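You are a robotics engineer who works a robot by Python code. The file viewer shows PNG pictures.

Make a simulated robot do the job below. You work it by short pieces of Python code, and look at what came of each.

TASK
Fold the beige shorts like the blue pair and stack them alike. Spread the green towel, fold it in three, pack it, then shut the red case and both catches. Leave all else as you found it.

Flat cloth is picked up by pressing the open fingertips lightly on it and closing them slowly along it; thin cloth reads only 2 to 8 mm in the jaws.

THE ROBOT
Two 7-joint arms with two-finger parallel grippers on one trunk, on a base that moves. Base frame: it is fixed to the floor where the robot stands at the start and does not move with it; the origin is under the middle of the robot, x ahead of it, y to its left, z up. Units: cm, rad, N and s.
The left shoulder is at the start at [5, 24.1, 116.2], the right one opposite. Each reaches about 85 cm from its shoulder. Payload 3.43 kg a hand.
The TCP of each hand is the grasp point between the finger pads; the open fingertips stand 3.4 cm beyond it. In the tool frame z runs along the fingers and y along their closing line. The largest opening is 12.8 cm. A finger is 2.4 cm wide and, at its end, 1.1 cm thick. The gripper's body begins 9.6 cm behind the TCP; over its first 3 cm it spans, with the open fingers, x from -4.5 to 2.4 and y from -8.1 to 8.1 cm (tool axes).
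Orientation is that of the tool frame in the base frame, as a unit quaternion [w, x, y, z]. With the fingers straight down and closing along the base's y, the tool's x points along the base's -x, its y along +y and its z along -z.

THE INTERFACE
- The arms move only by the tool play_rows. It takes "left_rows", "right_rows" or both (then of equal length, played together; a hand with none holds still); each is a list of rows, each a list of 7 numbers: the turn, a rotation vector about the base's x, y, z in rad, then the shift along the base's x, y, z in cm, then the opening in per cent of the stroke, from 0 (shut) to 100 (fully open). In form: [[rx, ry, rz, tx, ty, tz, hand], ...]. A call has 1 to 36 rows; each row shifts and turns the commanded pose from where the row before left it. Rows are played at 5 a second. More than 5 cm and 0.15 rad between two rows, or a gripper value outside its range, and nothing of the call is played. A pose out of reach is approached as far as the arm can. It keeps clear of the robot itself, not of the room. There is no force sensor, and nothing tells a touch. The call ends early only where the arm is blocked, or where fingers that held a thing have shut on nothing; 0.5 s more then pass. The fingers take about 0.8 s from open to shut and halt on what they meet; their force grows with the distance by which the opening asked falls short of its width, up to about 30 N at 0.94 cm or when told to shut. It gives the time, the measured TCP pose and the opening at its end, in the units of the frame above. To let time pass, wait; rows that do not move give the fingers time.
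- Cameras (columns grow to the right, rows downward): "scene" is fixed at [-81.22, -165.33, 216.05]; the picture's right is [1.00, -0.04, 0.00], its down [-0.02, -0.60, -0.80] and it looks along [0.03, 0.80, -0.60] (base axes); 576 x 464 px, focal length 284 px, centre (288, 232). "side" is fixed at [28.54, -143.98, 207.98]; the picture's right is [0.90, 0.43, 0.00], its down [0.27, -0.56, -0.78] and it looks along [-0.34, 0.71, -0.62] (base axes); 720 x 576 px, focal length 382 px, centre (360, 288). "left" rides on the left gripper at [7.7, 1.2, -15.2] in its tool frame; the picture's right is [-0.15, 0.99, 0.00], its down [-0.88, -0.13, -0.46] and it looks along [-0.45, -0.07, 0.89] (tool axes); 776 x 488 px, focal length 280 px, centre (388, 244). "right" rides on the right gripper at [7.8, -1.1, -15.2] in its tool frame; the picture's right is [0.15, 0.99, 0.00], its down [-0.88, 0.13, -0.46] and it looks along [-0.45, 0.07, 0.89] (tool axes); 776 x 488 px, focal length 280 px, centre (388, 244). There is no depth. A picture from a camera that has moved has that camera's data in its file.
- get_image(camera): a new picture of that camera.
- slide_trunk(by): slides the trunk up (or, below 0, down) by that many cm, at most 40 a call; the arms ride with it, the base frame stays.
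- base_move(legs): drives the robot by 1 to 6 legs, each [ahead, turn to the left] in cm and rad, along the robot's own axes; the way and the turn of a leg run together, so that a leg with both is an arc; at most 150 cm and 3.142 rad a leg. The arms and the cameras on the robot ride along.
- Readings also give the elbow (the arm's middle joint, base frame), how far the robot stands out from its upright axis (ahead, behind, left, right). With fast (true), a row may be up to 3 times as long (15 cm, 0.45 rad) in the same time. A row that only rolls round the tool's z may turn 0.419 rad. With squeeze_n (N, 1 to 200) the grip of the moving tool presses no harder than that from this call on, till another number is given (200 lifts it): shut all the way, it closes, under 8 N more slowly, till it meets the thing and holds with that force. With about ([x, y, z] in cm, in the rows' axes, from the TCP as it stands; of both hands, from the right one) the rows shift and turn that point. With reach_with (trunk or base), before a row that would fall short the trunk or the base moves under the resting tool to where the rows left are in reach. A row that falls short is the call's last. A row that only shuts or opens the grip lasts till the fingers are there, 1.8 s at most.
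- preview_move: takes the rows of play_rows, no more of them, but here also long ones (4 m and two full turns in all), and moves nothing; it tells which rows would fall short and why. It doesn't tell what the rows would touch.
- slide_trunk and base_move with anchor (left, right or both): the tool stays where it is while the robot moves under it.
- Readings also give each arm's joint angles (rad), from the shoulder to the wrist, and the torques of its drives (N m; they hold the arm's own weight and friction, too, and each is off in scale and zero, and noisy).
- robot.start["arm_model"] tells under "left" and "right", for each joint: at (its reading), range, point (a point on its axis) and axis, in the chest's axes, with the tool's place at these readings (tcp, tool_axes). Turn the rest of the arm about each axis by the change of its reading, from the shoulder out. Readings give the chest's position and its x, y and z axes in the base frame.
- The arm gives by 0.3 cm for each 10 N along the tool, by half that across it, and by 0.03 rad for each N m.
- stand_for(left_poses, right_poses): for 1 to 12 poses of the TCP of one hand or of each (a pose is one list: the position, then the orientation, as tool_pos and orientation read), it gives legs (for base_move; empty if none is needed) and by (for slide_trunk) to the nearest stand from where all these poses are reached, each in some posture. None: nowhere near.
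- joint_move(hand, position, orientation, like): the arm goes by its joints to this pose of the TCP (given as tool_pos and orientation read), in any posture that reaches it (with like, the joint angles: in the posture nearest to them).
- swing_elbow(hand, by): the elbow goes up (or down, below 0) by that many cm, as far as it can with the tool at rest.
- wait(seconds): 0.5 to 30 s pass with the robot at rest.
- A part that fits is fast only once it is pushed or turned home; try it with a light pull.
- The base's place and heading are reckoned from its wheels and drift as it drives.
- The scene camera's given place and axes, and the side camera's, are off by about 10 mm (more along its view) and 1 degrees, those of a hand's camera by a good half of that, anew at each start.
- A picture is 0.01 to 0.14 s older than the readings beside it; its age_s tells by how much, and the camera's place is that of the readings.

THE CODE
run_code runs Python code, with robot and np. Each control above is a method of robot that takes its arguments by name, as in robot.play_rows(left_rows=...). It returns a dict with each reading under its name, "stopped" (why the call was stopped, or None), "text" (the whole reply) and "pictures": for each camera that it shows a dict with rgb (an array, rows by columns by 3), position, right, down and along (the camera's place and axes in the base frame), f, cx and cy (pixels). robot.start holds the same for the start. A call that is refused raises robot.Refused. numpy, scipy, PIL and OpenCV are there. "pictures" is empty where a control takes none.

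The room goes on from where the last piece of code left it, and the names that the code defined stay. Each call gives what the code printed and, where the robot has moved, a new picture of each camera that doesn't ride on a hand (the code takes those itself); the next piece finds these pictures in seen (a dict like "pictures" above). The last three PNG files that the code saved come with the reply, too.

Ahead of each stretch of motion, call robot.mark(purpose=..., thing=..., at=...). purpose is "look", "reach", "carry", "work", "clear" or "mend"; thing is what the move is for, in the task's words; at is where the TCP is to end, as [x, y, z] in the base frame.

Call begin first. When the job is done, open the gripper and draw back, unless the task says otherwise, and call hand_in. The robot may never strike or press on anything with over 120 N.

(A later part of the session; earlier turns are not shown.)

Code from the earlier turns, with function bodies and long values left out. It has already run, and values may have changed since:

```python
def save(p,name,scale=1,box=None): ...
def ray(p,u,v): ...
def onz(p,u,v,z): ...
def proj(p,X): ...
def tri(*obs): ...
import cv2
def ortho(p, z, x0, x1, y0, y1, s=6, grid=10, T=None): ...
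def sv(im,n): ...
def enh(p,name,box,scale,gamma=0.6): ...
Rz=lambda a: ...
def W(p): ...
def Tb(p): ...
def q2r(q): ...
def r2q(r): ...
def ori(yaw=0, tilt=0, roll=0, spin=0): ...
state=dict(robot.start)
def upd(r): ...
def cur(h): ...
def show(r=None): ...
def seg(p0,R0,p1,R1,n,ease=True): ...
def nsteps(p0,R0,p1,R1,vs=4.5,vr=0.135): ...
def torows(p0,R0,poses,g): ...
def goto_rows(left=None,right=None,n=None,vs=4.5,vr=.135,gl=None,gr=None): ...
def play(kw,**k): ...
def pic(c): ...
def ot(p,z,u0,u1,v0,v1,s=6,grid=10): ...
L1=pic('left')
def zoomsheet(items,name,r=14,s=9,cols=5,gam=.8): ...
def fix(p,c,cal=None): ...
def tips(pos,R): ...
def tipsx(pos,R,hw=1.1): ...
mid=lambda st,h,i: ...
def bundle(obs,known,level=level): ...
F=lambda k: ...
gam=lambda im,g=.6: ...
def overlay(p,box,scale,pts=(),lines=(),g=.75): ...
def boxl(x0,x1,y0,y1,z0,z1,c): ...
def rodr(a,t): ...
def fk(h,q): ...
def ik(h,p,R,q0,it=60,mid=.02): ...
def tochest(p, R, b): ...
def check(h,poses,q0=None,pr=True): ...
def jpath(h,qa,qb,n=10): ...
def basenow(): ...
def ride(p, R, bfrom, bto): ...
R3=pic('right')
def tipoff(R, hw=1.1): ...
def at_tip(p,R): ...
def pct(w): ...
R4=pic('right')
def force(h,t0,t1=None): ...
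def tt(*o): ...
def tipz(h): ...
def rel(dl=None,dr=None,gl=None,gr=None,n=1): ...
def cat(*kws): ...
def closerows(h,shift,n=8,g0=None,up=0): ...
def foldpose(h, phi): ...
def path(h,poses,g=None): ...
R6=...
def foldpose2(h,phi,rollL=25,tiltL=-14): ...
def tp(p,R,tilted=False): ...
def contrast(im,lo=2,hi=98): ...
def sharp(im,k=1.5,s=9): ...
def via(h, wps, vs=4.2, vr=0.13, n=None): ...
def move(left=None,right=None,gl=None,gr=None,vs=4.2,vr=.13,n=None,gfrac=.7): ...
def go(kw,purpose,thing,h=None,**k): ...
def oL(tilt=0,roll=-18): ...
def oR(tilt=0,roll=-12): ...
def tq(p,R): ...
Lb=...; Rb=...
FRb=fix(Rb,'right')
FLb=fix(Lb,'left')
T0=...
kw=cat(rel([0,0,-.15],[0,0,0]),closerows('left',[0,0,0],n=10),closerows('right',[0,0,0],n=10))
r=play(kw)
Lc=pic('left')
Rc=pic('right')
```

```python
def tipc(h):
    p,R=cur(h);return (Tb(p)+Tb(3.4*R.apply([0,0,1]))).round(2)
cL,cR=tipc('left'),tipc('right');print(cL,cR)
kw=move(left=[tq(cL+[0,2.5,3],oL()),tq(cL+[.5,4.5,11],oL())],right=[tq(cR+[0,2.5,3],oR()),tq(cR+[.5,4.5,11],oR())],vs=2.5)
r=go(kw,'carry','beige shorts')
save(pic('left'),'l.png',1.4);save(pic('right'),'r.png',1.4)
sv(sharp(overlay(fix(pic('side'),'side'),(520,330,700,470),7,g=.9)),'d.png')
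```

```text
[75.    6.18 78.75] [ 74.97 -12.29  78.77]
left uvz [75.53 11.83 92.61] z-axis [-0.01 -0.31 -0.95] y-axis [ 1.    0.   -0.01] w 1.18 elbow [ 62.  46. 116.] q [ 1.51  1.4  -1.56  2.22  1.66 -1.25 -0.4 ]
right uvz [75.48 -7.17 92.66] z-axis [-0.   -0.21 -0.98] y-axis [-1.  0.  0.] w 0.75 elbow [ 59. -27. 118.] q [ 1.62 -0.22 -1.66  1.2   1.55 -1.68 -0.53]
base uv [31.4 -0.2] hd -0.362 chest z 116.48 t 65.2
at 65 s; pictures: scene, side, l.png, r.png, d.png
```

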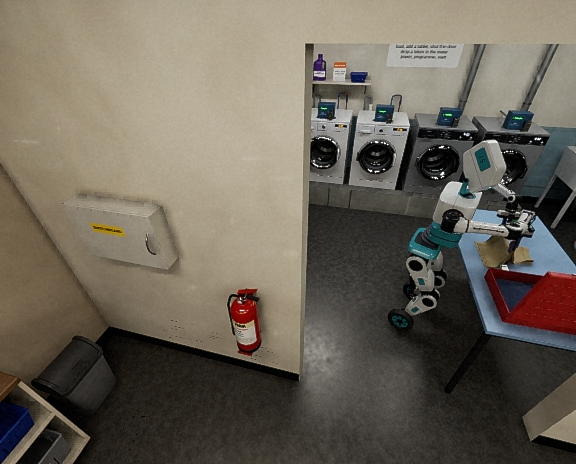

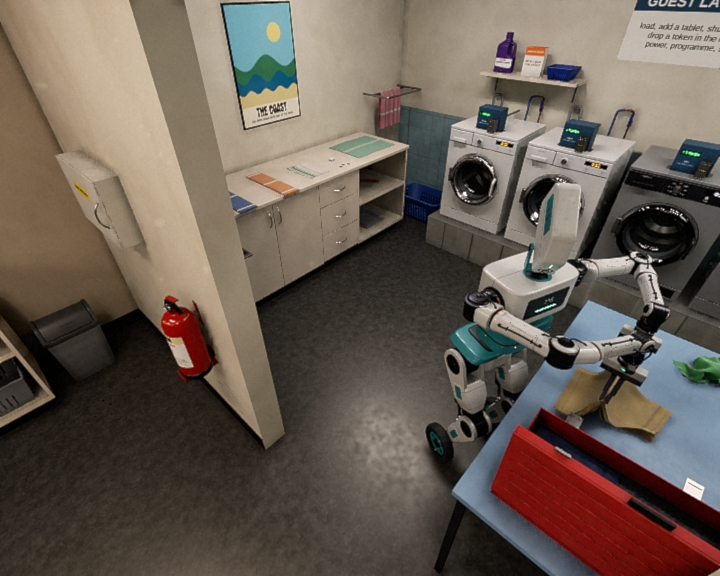

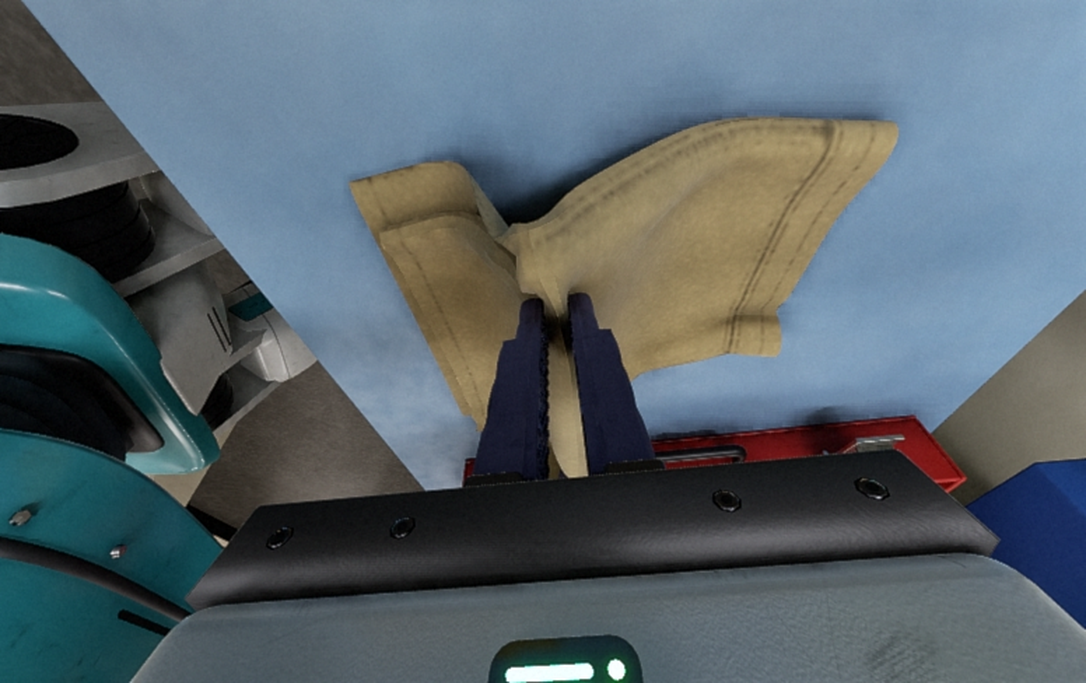

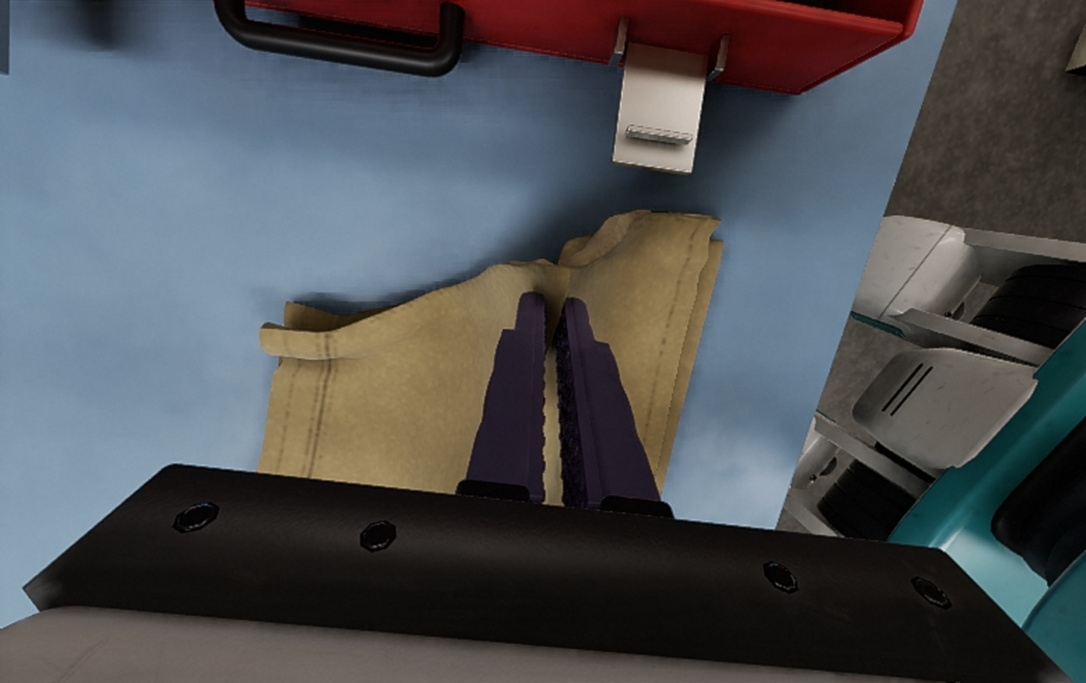

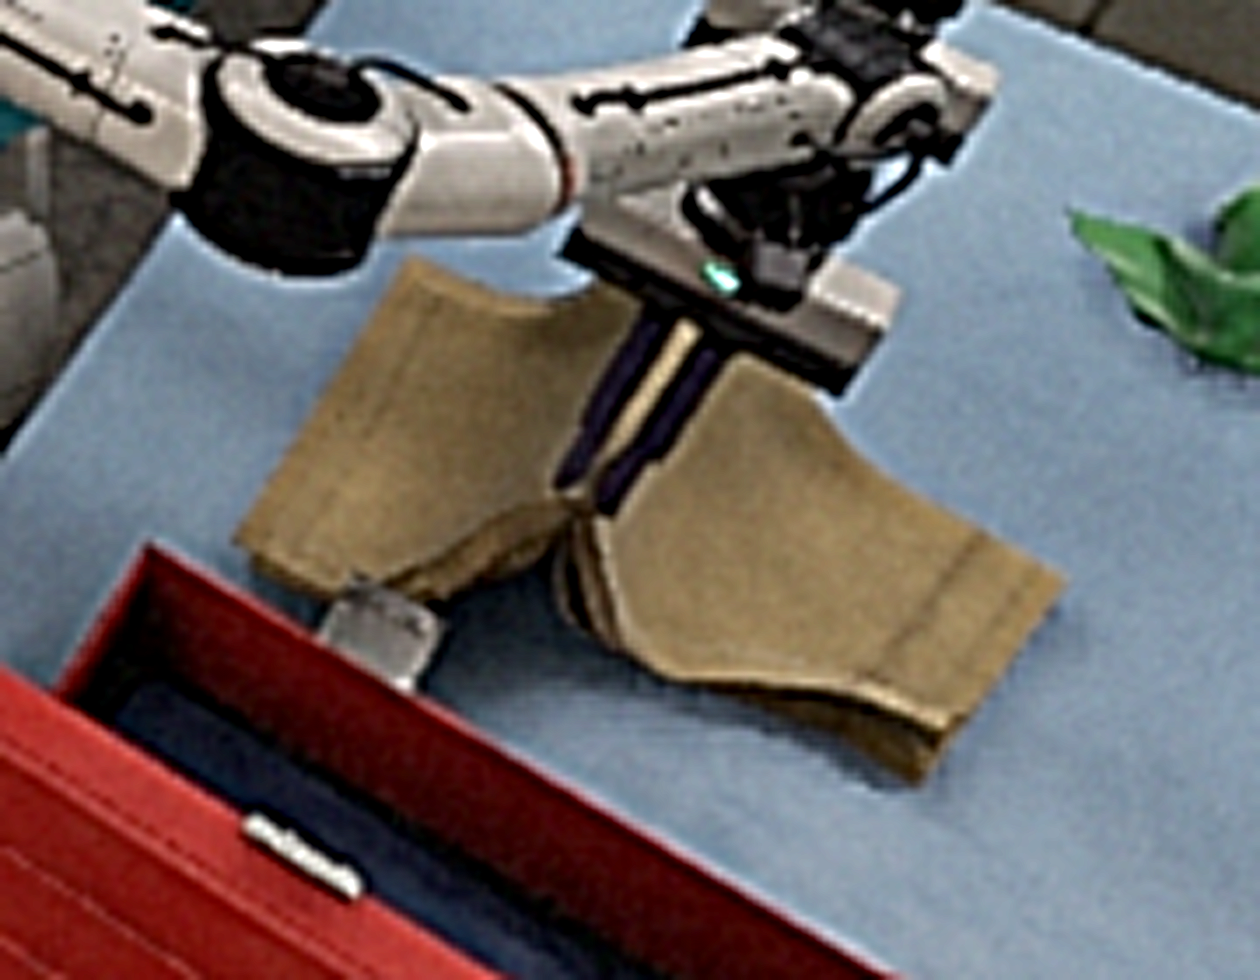

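```python
dv=cR[1]-cL[1]
def both(wps,**k): # waypoints (u, v of left fingertip, z, tilt)
    return move(left=[tq([u,v,z],oL(t)) for u,v,z,t in wps],right=[tq([u,v+dv,z],oR(t)) for u,v,z,t in wps],**k)
kw=both([(76.5,9,103,3),(78,4,113.5,8),(80,-10,115,13),(83,-30.4,114,18)],vs=3.4)
print(len(kw['left_rows']))
r=go(kw,'carry','beige shorts')
Ld=pic('left');Rd=pic('right');save(Ld,'l.png',1.4);save(Rd,'r.png',1.4)
Dd=pic('side');Sd=pic('scene')
sv(np.hstack([overlay(fix(Dd,'side'),(520,340,720,540),4,g=.8),overlay(fix(Sd,'scene'),(476,220,576,320),8,g=.8)]),'d.png')
```

```text
23
left uvz [ 81.99 -29.38 116.93] z-axis [ 0.31 -0.3  -0.9 ] y-axis [0.95 0.1  0.29] w 1.18 elbow [ 69.   6. 129.] q [ 1.99 -0.1  -1.48  0.92  1.6  -1.51 -0.1 ]
right uvz [ 82.   -48.14 117.15] z-axis [ 0.31 -0.2  -0.93] y-axis [-0.95 -0.06 -0.3 ] w 0.75 elbow [ 47. -46. 129.] q [ 2.03  0.52 -1.65  1.02  1.59 -1.61 -1.48]
base uv [31.4 -0.2] hd -0.362 chest z 116.68 t 70.7
at 72 s; pictures: scene, side, l.png, r.png, d.png
```

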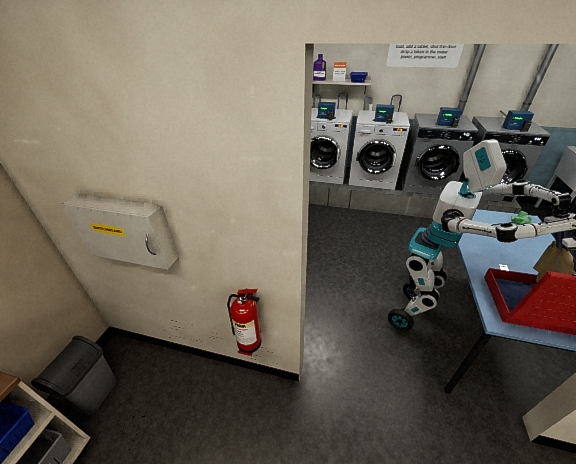

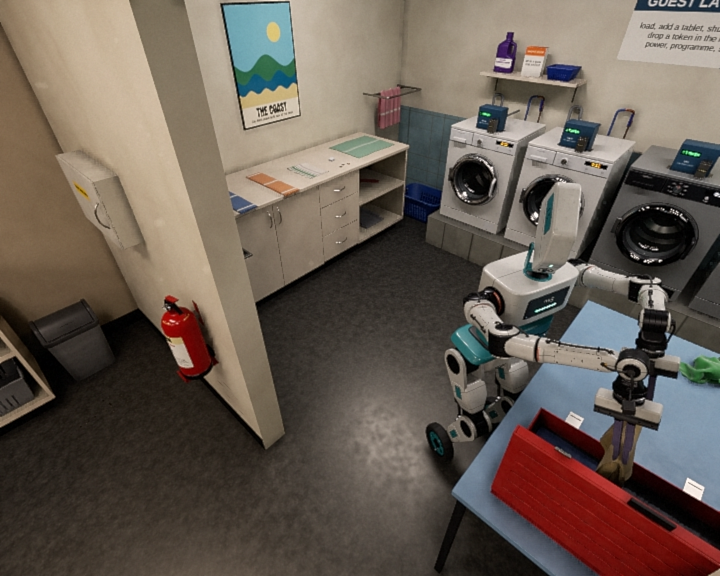

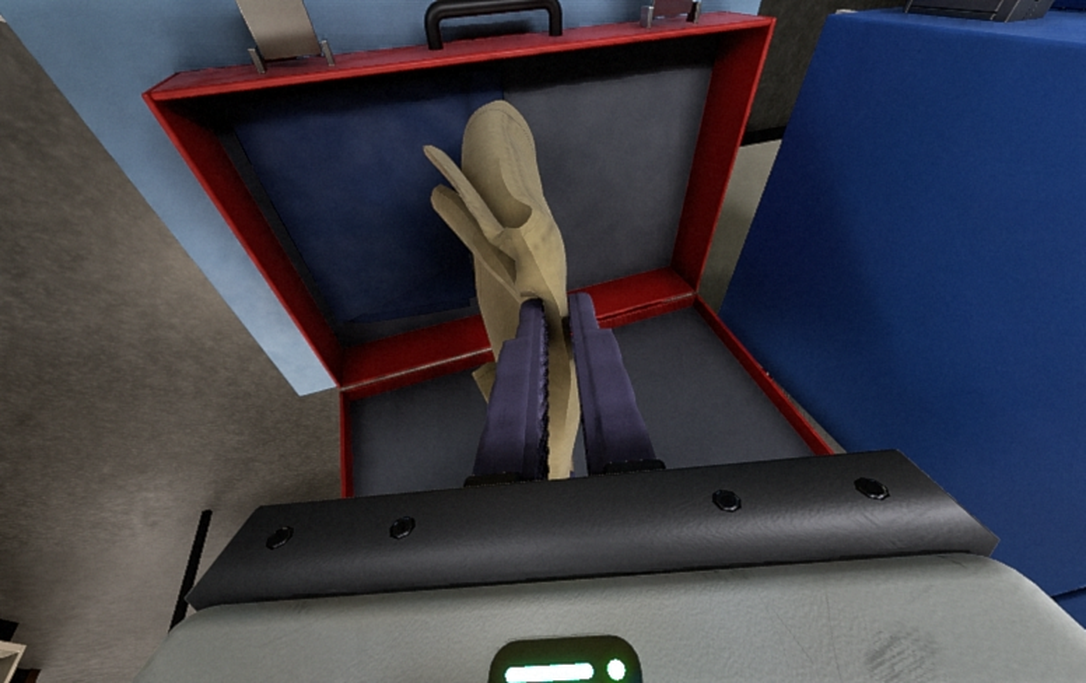

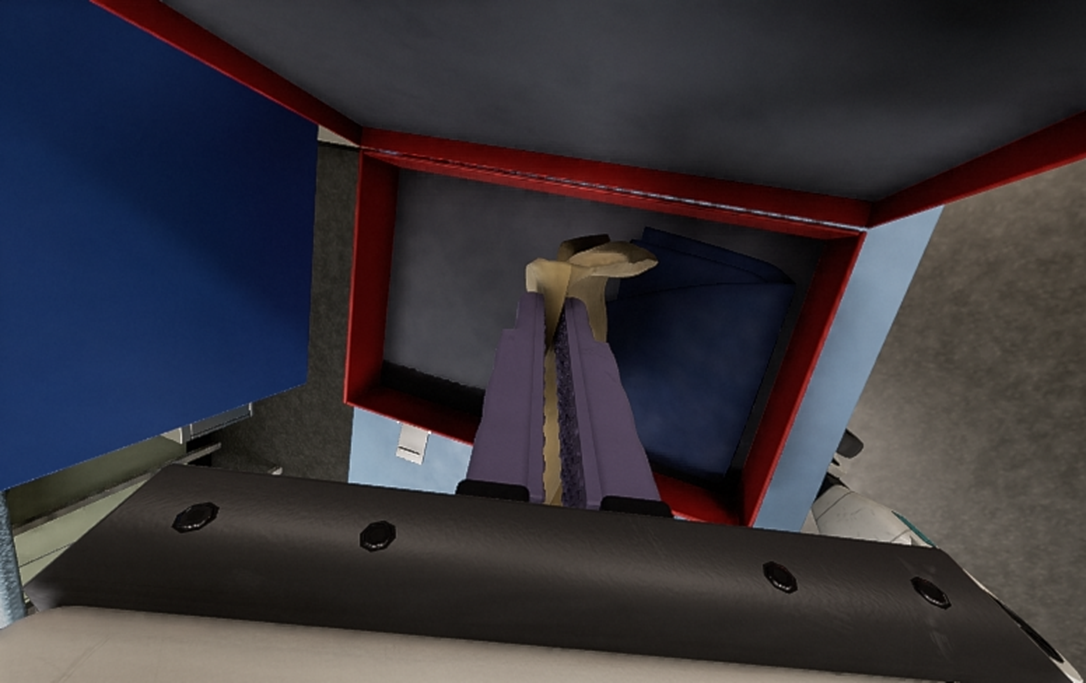

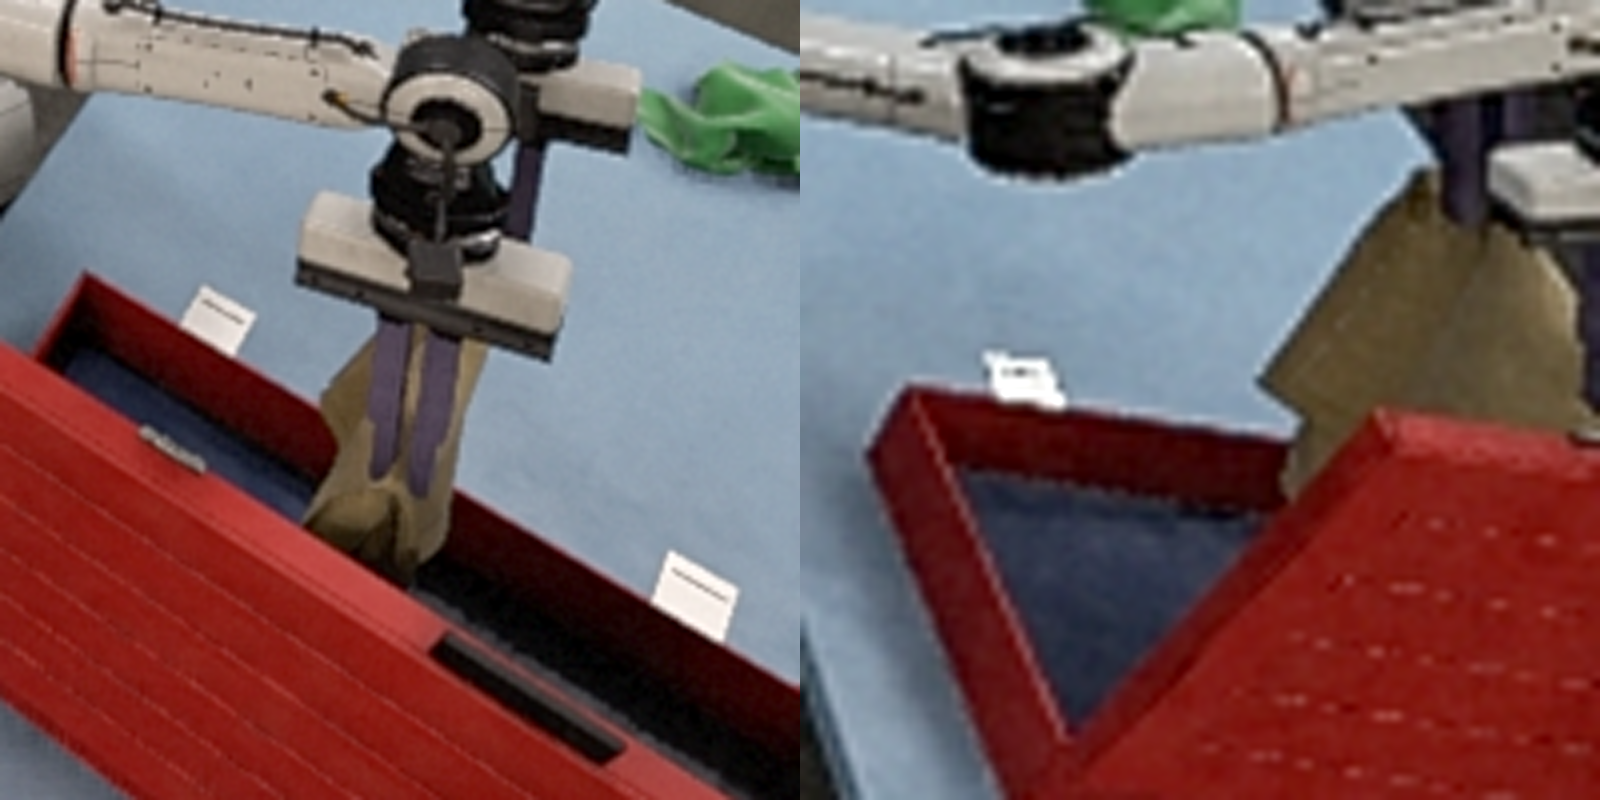

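```python
FLd,FRd=fix(Ld,'left'),fix(Rd,'right')
for n,p,u,v,z in(('NL top',FLd,143,94,86.1),('FL top',FLd,776,17,86.1),('NR top',FRd,866,232,86.1),('FR top',FRd,360,149,86.1),('FLtop R',FRd,344,401,86.1),('blue fold R',FRd,795,284,79),('blue fold L',FRd,727,472,79),('blue fold L',FLd,232,122,79),('blue waist L',FLd,503,80,79.2)):
    print(n,Tb(onz(p,u/1.4,v/1.4,z)).round(1))
print(tt((FLd,776/1.4,17/1.4),(FRd,344/1.4,401/1.4)),tt((FLd,338/1.4,387/1.4),(FRd,866/1.4,232/1.4)),tt((FLd,696/1.4,296/1.4),(FRd,360/1.4,149/1.4)))
sv(np.hstack([gam(ot(FLd,79.2,55,120,-62,-15,s=12,grid=5)),gam(ot(FRd,79.2,55,120,-62,-15,s=12,grid=5))]),'o.png')
V=-30.6
kw=both([(92,V,110.5,28),(96.5,V,105.5,33),(95,V,102,33),(87.5,V,97.3,28),(80,V,94.6,21),(73,V,90.3,13)],vs=2.6)
print(len(kw['left_rows']),robot.preview_move(**kw)['text'])
```

```text
NL top [ 60.1 -23.6  86.1]
FL top [117.5 -22.7  86.1]
NR top [ 60.6 -59.3  86.1]
FR top [118.7 -58.5  86.1]
FLtop R [117.9 -22.9  86.1]
blue fold R [ 62.7 -53.3  79. ]
blue fold L [ 62.6 -27.6  79. ]
blue fold L [ 62.6 -27.6  79. ]
blue waist L [ 89.6 -26.8  79.2]
(array([117.98, -22.78,  85.79]), [0.11, 0.11]) (array([ 60.34, -59.32,  85.7 ]), [0.1, 0.1]) (array([117.07, -58.26,  87.61]), [0.22, 0.22])
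21 every row is in reach
at 73 s; pictures: scene, side, o.png
```

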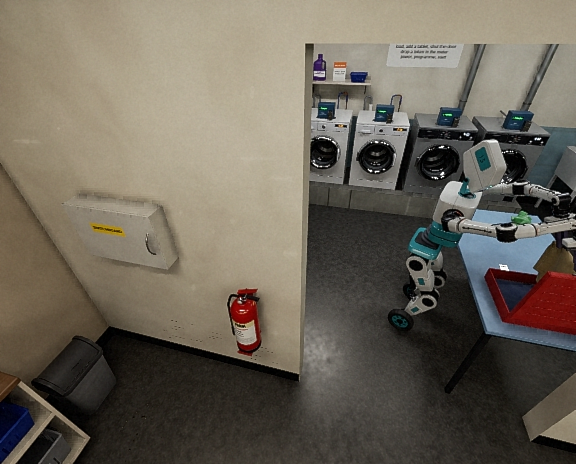

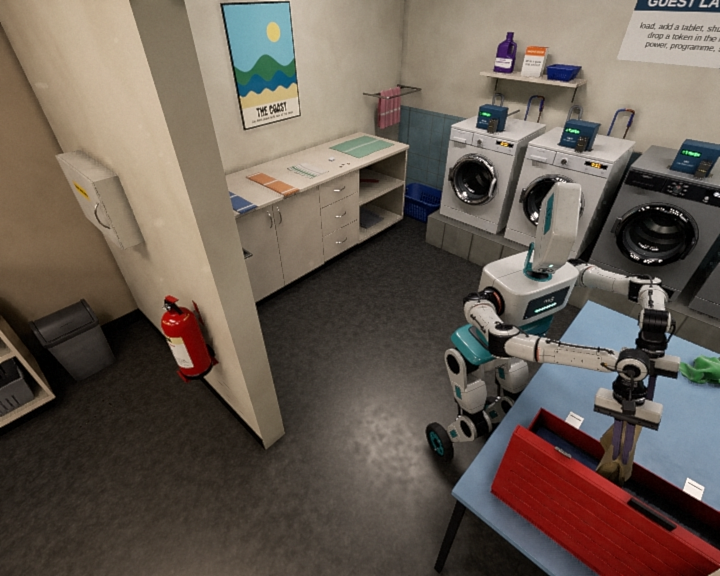

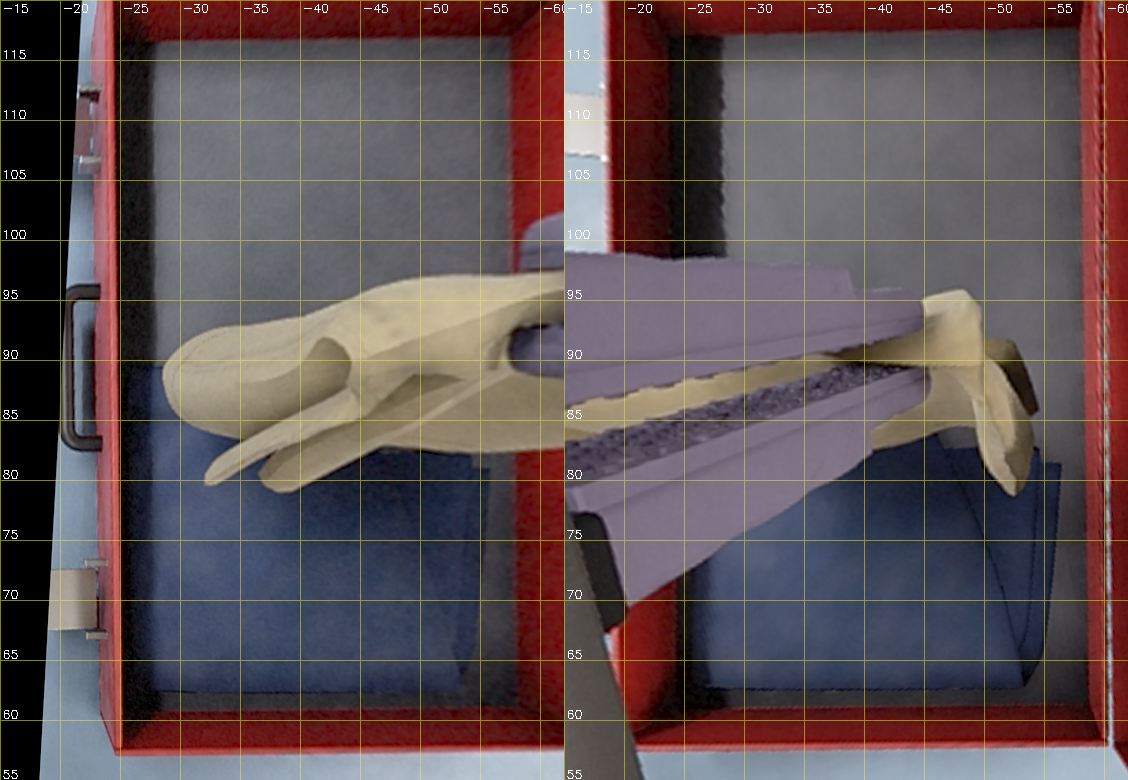

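```python
r=go(kw,'carry','beige shorts')
Le=pic('left');Re=pic('right');save(Le,'l.png',1.4);save(Re,'r.png',1.4)
sv(np.hstack([gam(ot(fix(Le,'left'),80,55,110,-62,-15,s=12,grid=5)),gam(ot(fix(Re,'right'),80,55,110,-62,-15,s=12,grid=5))]),'o.png')
```

```text
left uvz [ 72.24 -29.65  93.49] z-axis [ 0.22 -0.3  -0.93] y-axis [0.97 0.07 0.21] w 0.65 elbow [ 73.   7. 120.] q [ 1.68 -0.04 -1.74  1.45  1.38 -1.19  0.38]
right uvz [ 72.23 -48.46  93.44] z-axis [ 0.23 -0.2  -0.95] y-axis [-0.97 -0.05 -0.22] w 0.72 elbow [ 39. -54. 120.] q [ 1.75  0.9  -1.84  1.69  1.38 -1.3  -1.14]
base uv [31.4 -0.2] hd -0.362 chest z 116.76 t 77.4
at 77 s; pictures: scene, side, l.png, r.png, o.png
```

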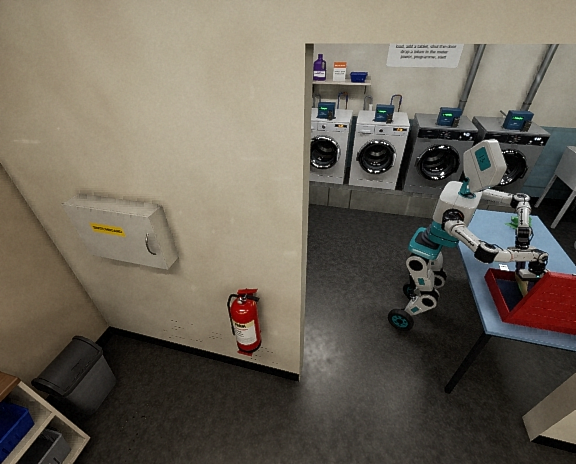

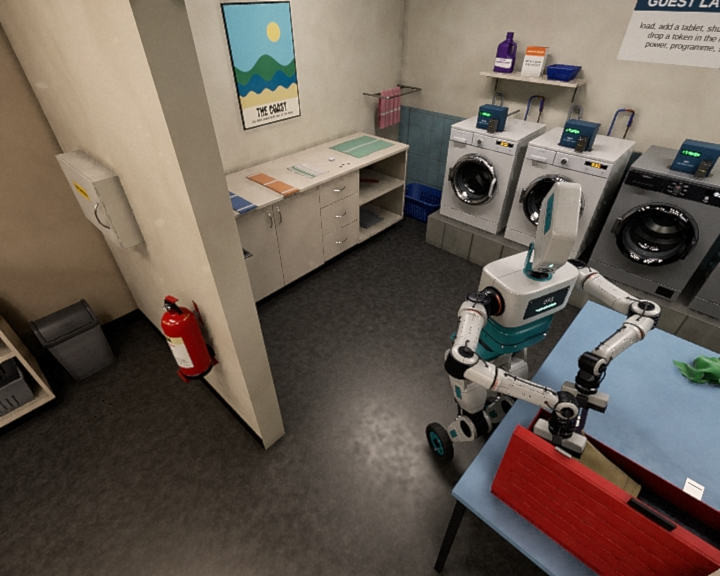

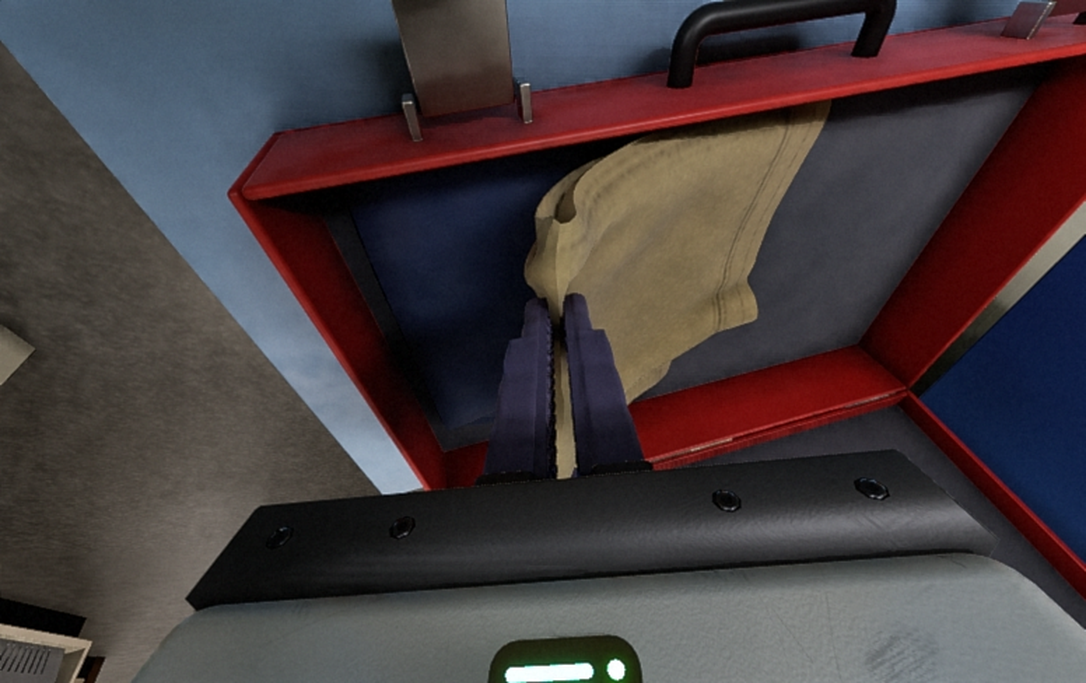

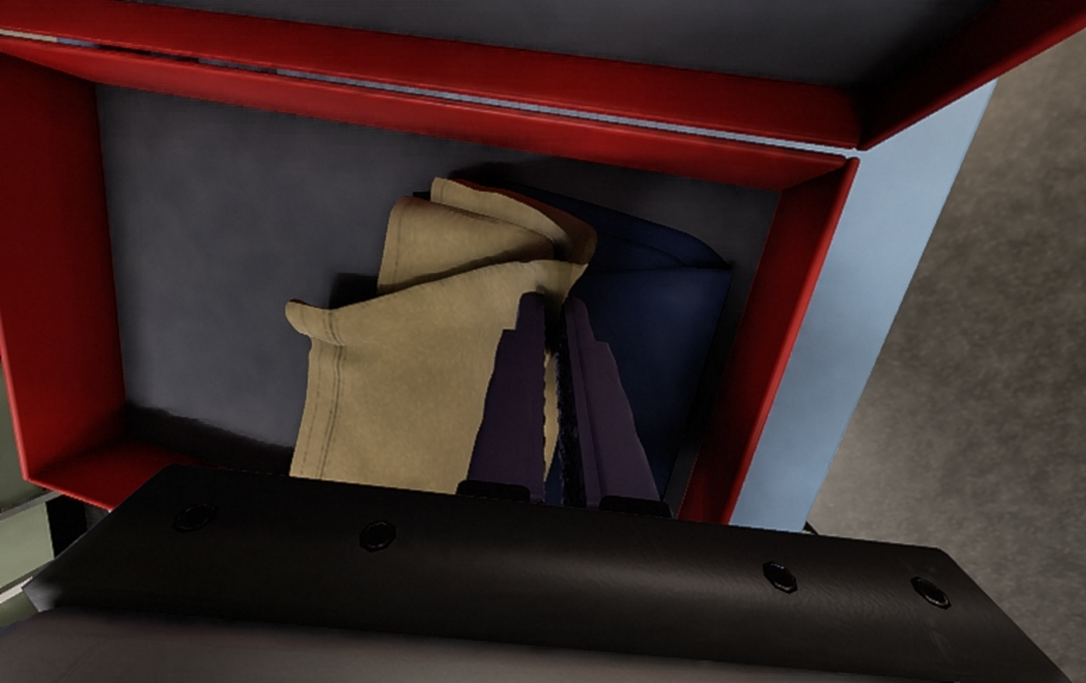

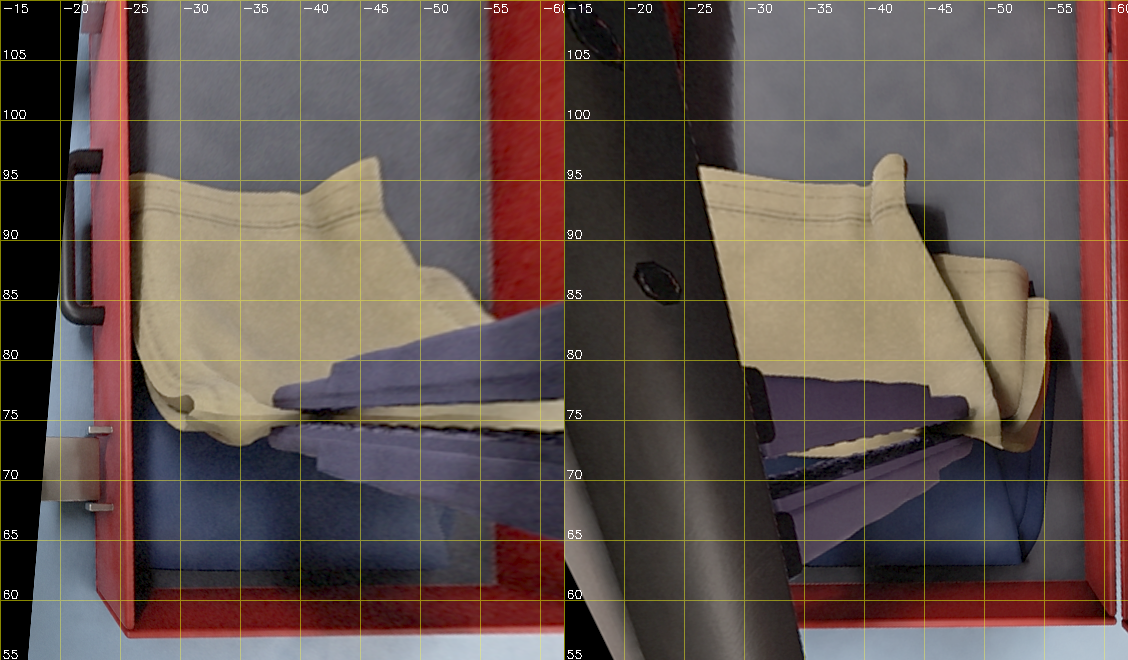

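```python
V=-30.9
kw=both([(68.3,V,86.3,7),(65.6,V,83.3,2),(65.0,V,82.2,1)],vs=2.0)
r=go(kw,'carry','beige shorts')
Le=pic('left');Re=pic('right');save(Le,'l.png',1.4);enh(Re,'r.png',(0,0,776,488),1.4,.8)
sv(np.hstack([gam(ot(fix(Le,'left'),80.5,55,110,-62,-15,s=12,grid=5)),gam(ot(fix(Re,'right'),80.5,55,110,-62,-15,s=12,grid=5))]),'o.png')
```

```text
left uvz [ 64.99 -29.87  85.66] z-axis [ 0.02 -0.31 -0.95] y-axis [1.   0.01 0.02] w 0.68 elbow [ 72.   6. 114.] q [ 1.5  -0.06 -1.77  1.47  1.38 -1.08  0.39]
right uvz [ 64.93 -48.64  85.66] z-axis [ 0.02 -0.21 -0.98] y-axis [-1.   -0.   -0.02] w 0.7 elbow [ 38. -54. 118.] q [ 1.66  0.94 -1.95  1.75  1.37 -1.34 -1.08]
base uv [31.4 -0.2] hd -0.362 chest z 116.72 t 79.3
at 79 s; pictures: scene, side, l.png, r.png, o.png
```

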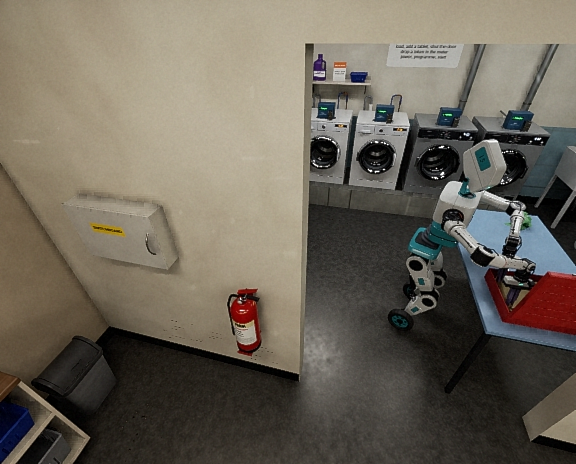

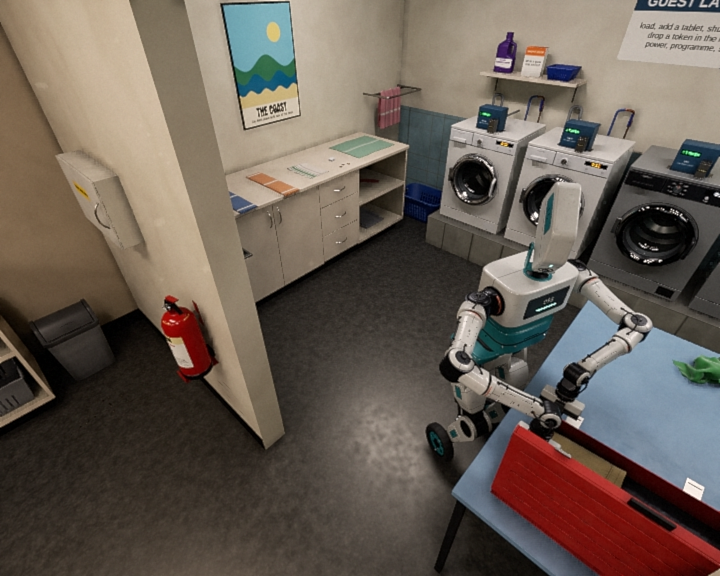

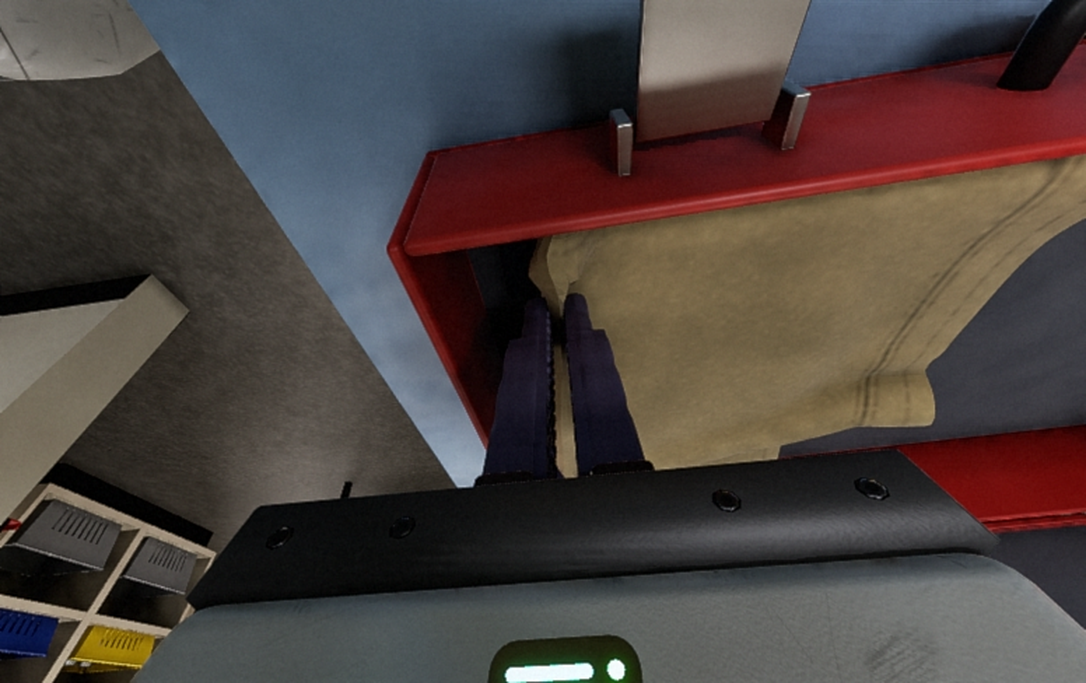

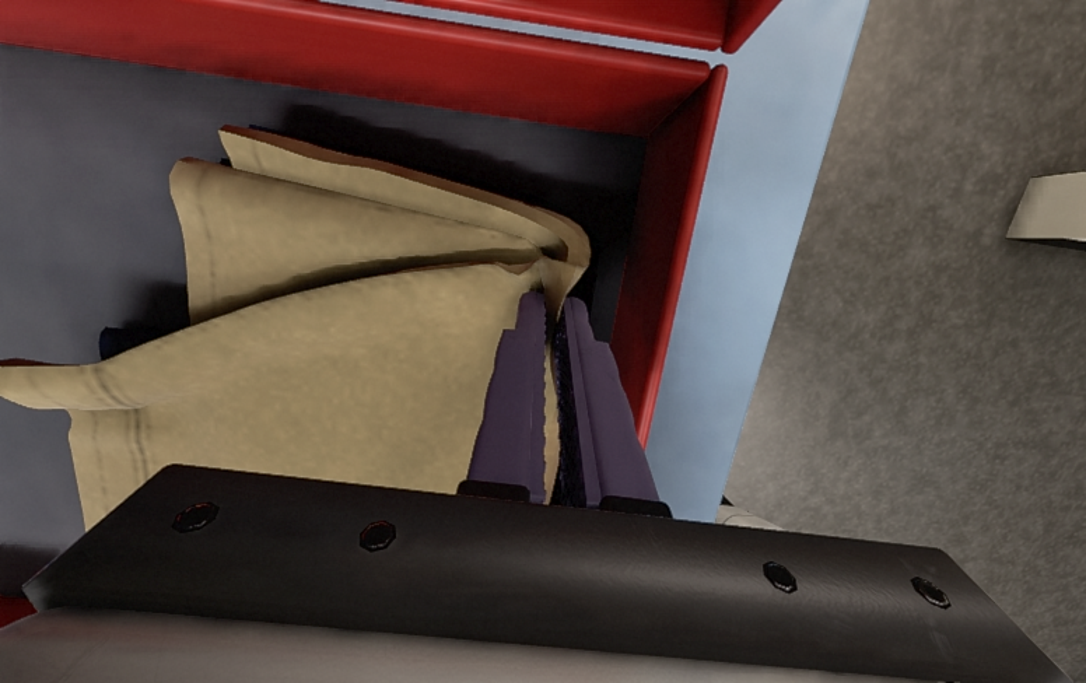

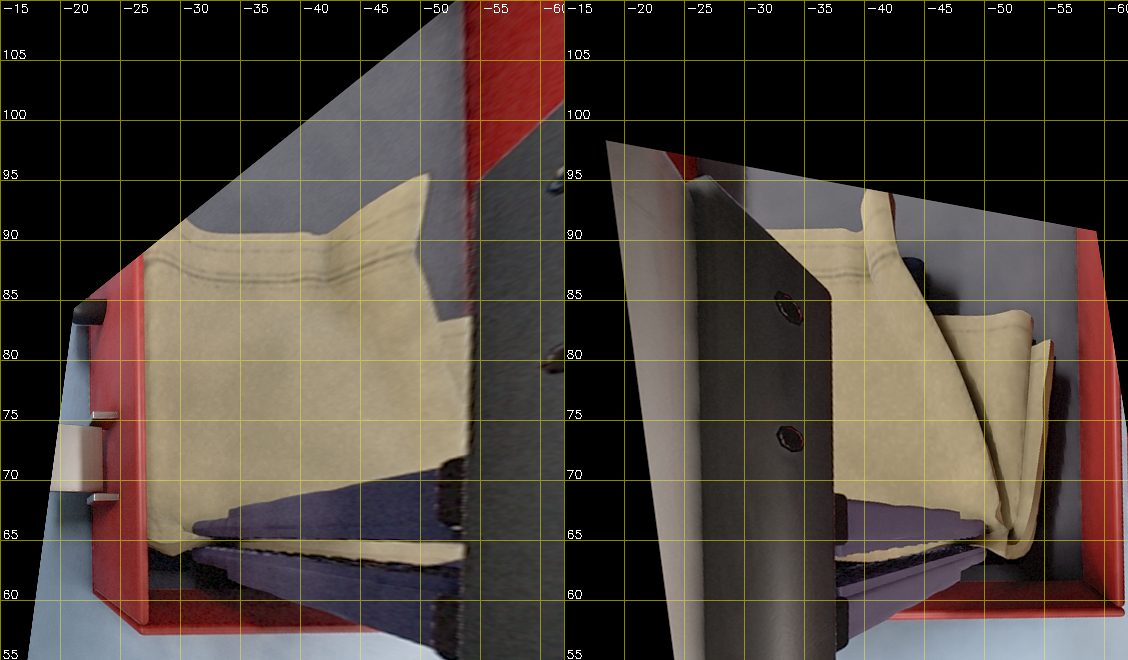

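```python
kw=cat(rel([-.3,0,-.6],[-.3,0,-.6]),rel([.85,0,0],[.85,0,0],gl=pct(3.2),gr=pct(3.2),n=3),rel([0,0,0],[0,0,0],gl=pct(3.2),gr=pct(3.2)),rel([-.1,.3,2],[-.1,.2,2],gl=pct(3.2),gr=pct(3.2),n=2),rel([.3,1.5,5],[.3,1,5],gl=pct(3.2),gr=pct(3.2),n=2),rel([3,3,7],[3,3,7],gl=pct(3.2),gr=pct(3.2),n=3))
r=go(kw,'clear','beige shorts')
Lf=pic('left');Rf=pic('right');enh(Lf,'l.png',(0,0,776,488),1.4,.8);enh(Rf,'r.png',(0,0,776,488),1.4,.8)
sv(np.hstack([gam(ot(fix(Lf,'left'),80.5,55,110,-62,-15,s=12,grid=5)),gam(ot(fix(Rf,'right'),80.5,55,110,-62,-15,s=12,grid=5))]),'o.png')
```

```text
left uvz [ 68.64 -25.03  98.87] z-axis [ 0.02 -0.31 -0.95] y-axis [1.   0.   0.01] w 3.2 elbow [ 75.  12. 121.] q [ 1.7   0.14 -1.57  1.62  1.59 -1.28  0.3 ]
right uvz [ 68.67 -44.47  99.05] z-axis [ 0.02 -0.21 -0.98] y-axis [-1.   -0.   -0.02] w 3.2 elbow [ 41. -52. 123.] q [ 1.86  0.8  -1.8   1.7   1.57 -1.62 -1.07]
base uv [31.4 -0.2] hd -0.362 chest z 116.81 t 82.2
at 82 s; pictures: scene, side, l.png, r.png, o.png
```

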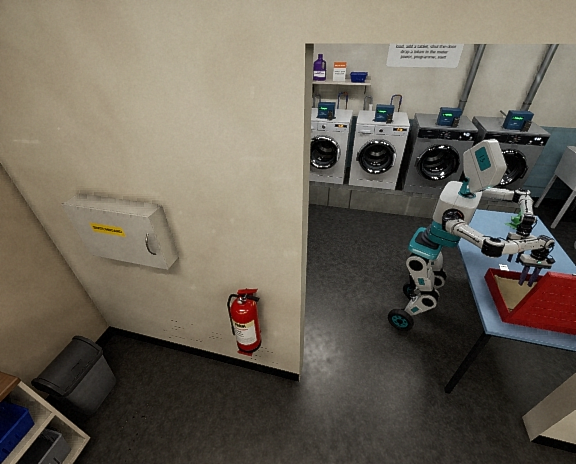

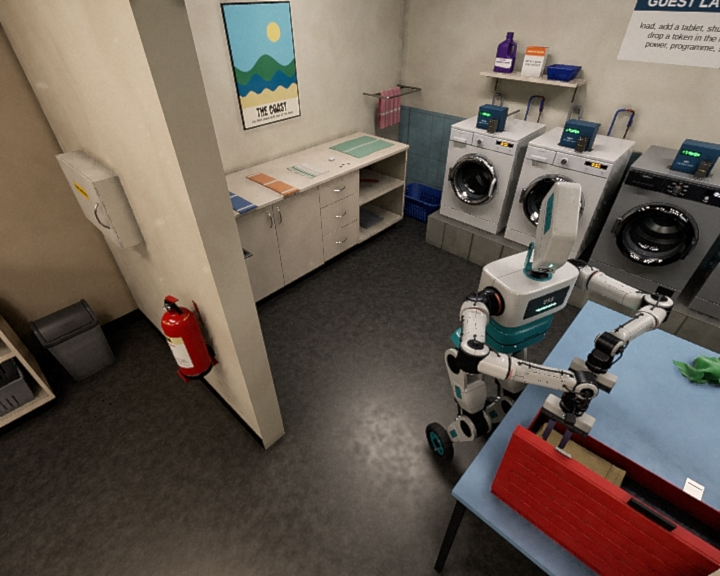

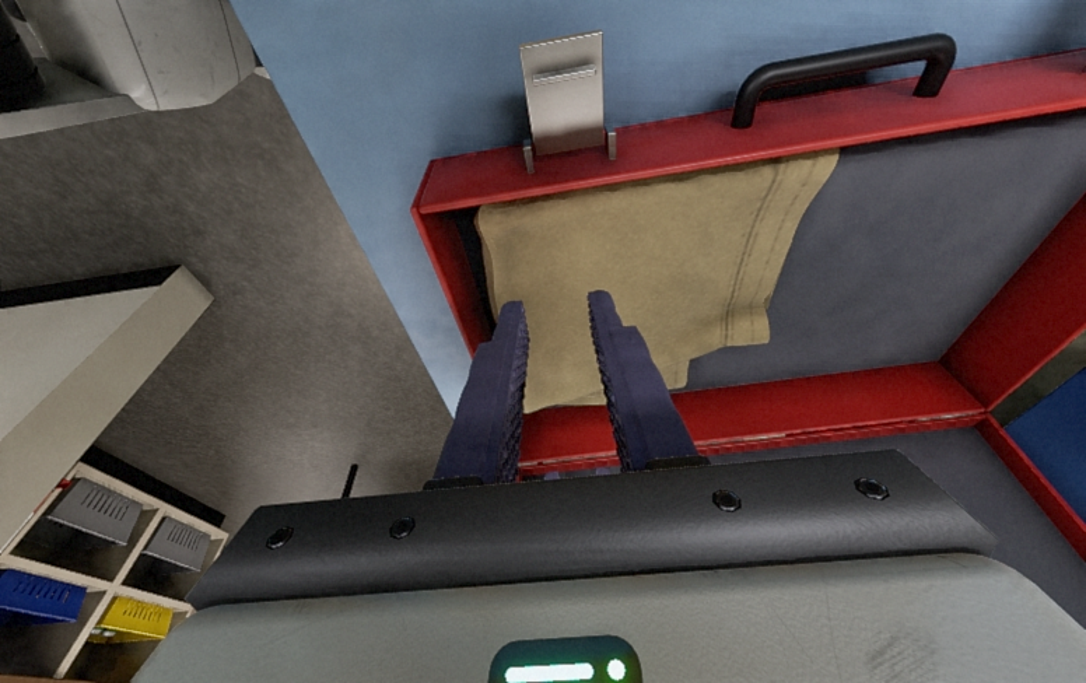

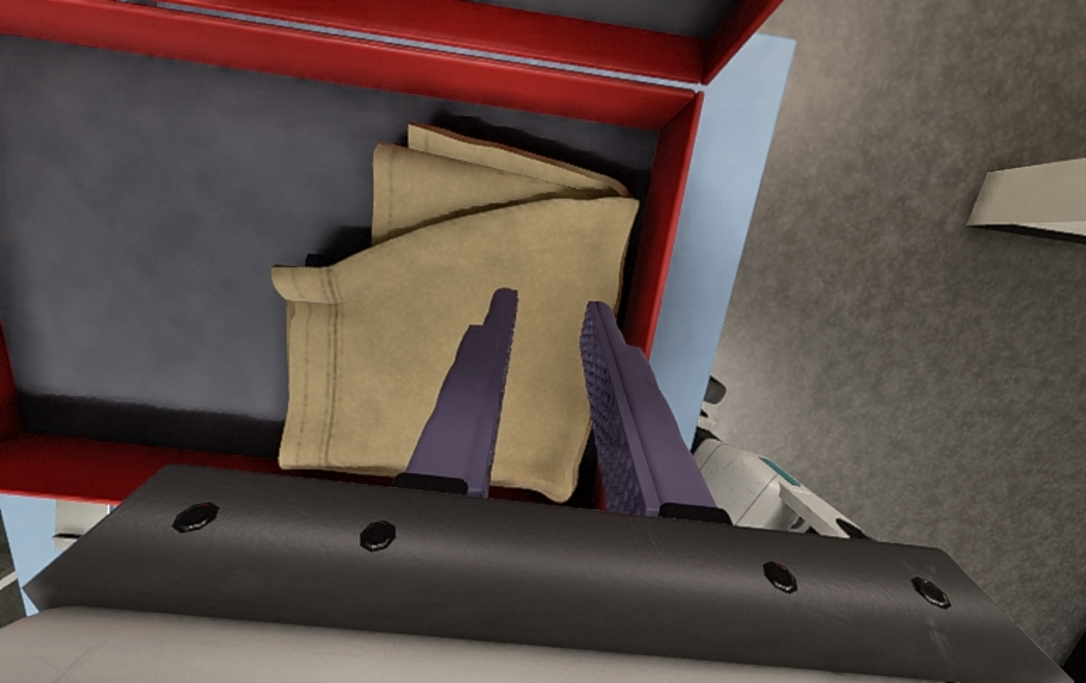

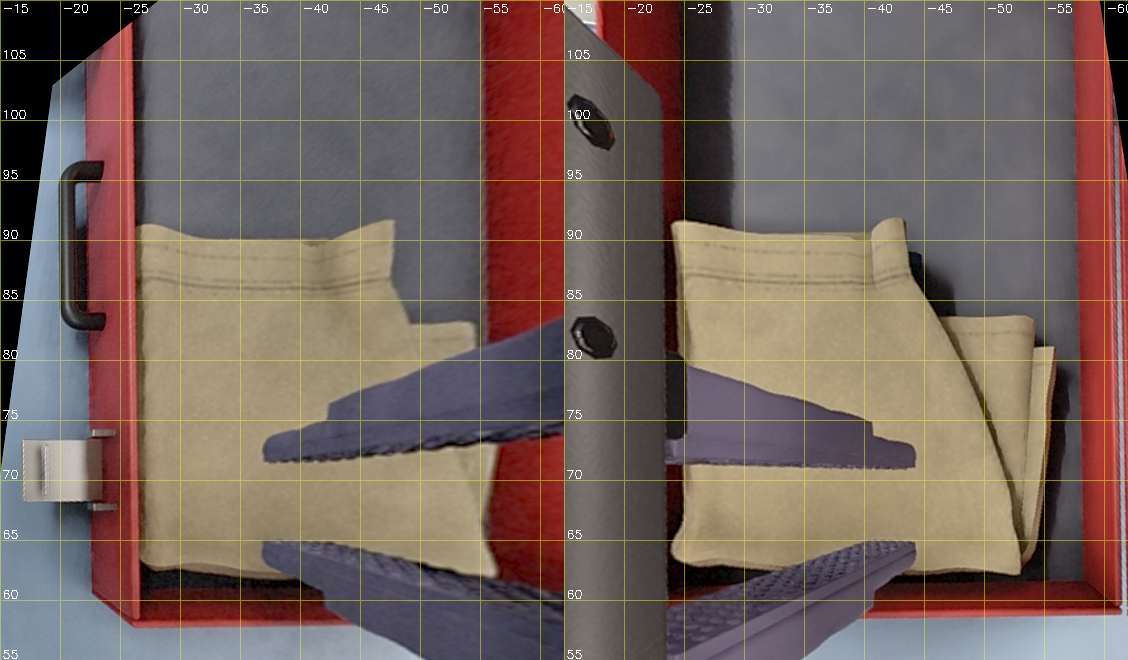

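```python
print('waist lip',tt((fix(Lf,'left'),768/1.4,342/1.4),(fix(Rf,'right'),272/1.4,268/1.4)))
def crop(p,box,s,rot=True,g=.8):
    a=gam(np.asarray(p['rgb'])[box[1]:box[3],box[0]:box[2]],g);a=cv2.resize(a,None,fx=s,fy=s,interpolation=cv2.INTER_CUBIC);return np.ascontiguousarray(a[::-1,::-1]) if rot else a
sv(sharp(crop(R3,(520,0,770,230),5,False),.8,5),'a.png');sv(sharp(crop(R4,(450,120,740,340),4.5,False),.8,5),'b.png')
sv(sharp(np.hstack([crop(R6,(560,0,720,150),4,False),crop(L1,(430,140,590,290),4,False)]),.8,5),'c.png')
```

```text
waist lip (array([ 89.23, -43.72,  84.05]), [0.18, 0.18])
at 82 s; pictures: a.png, b.png, c.png
```

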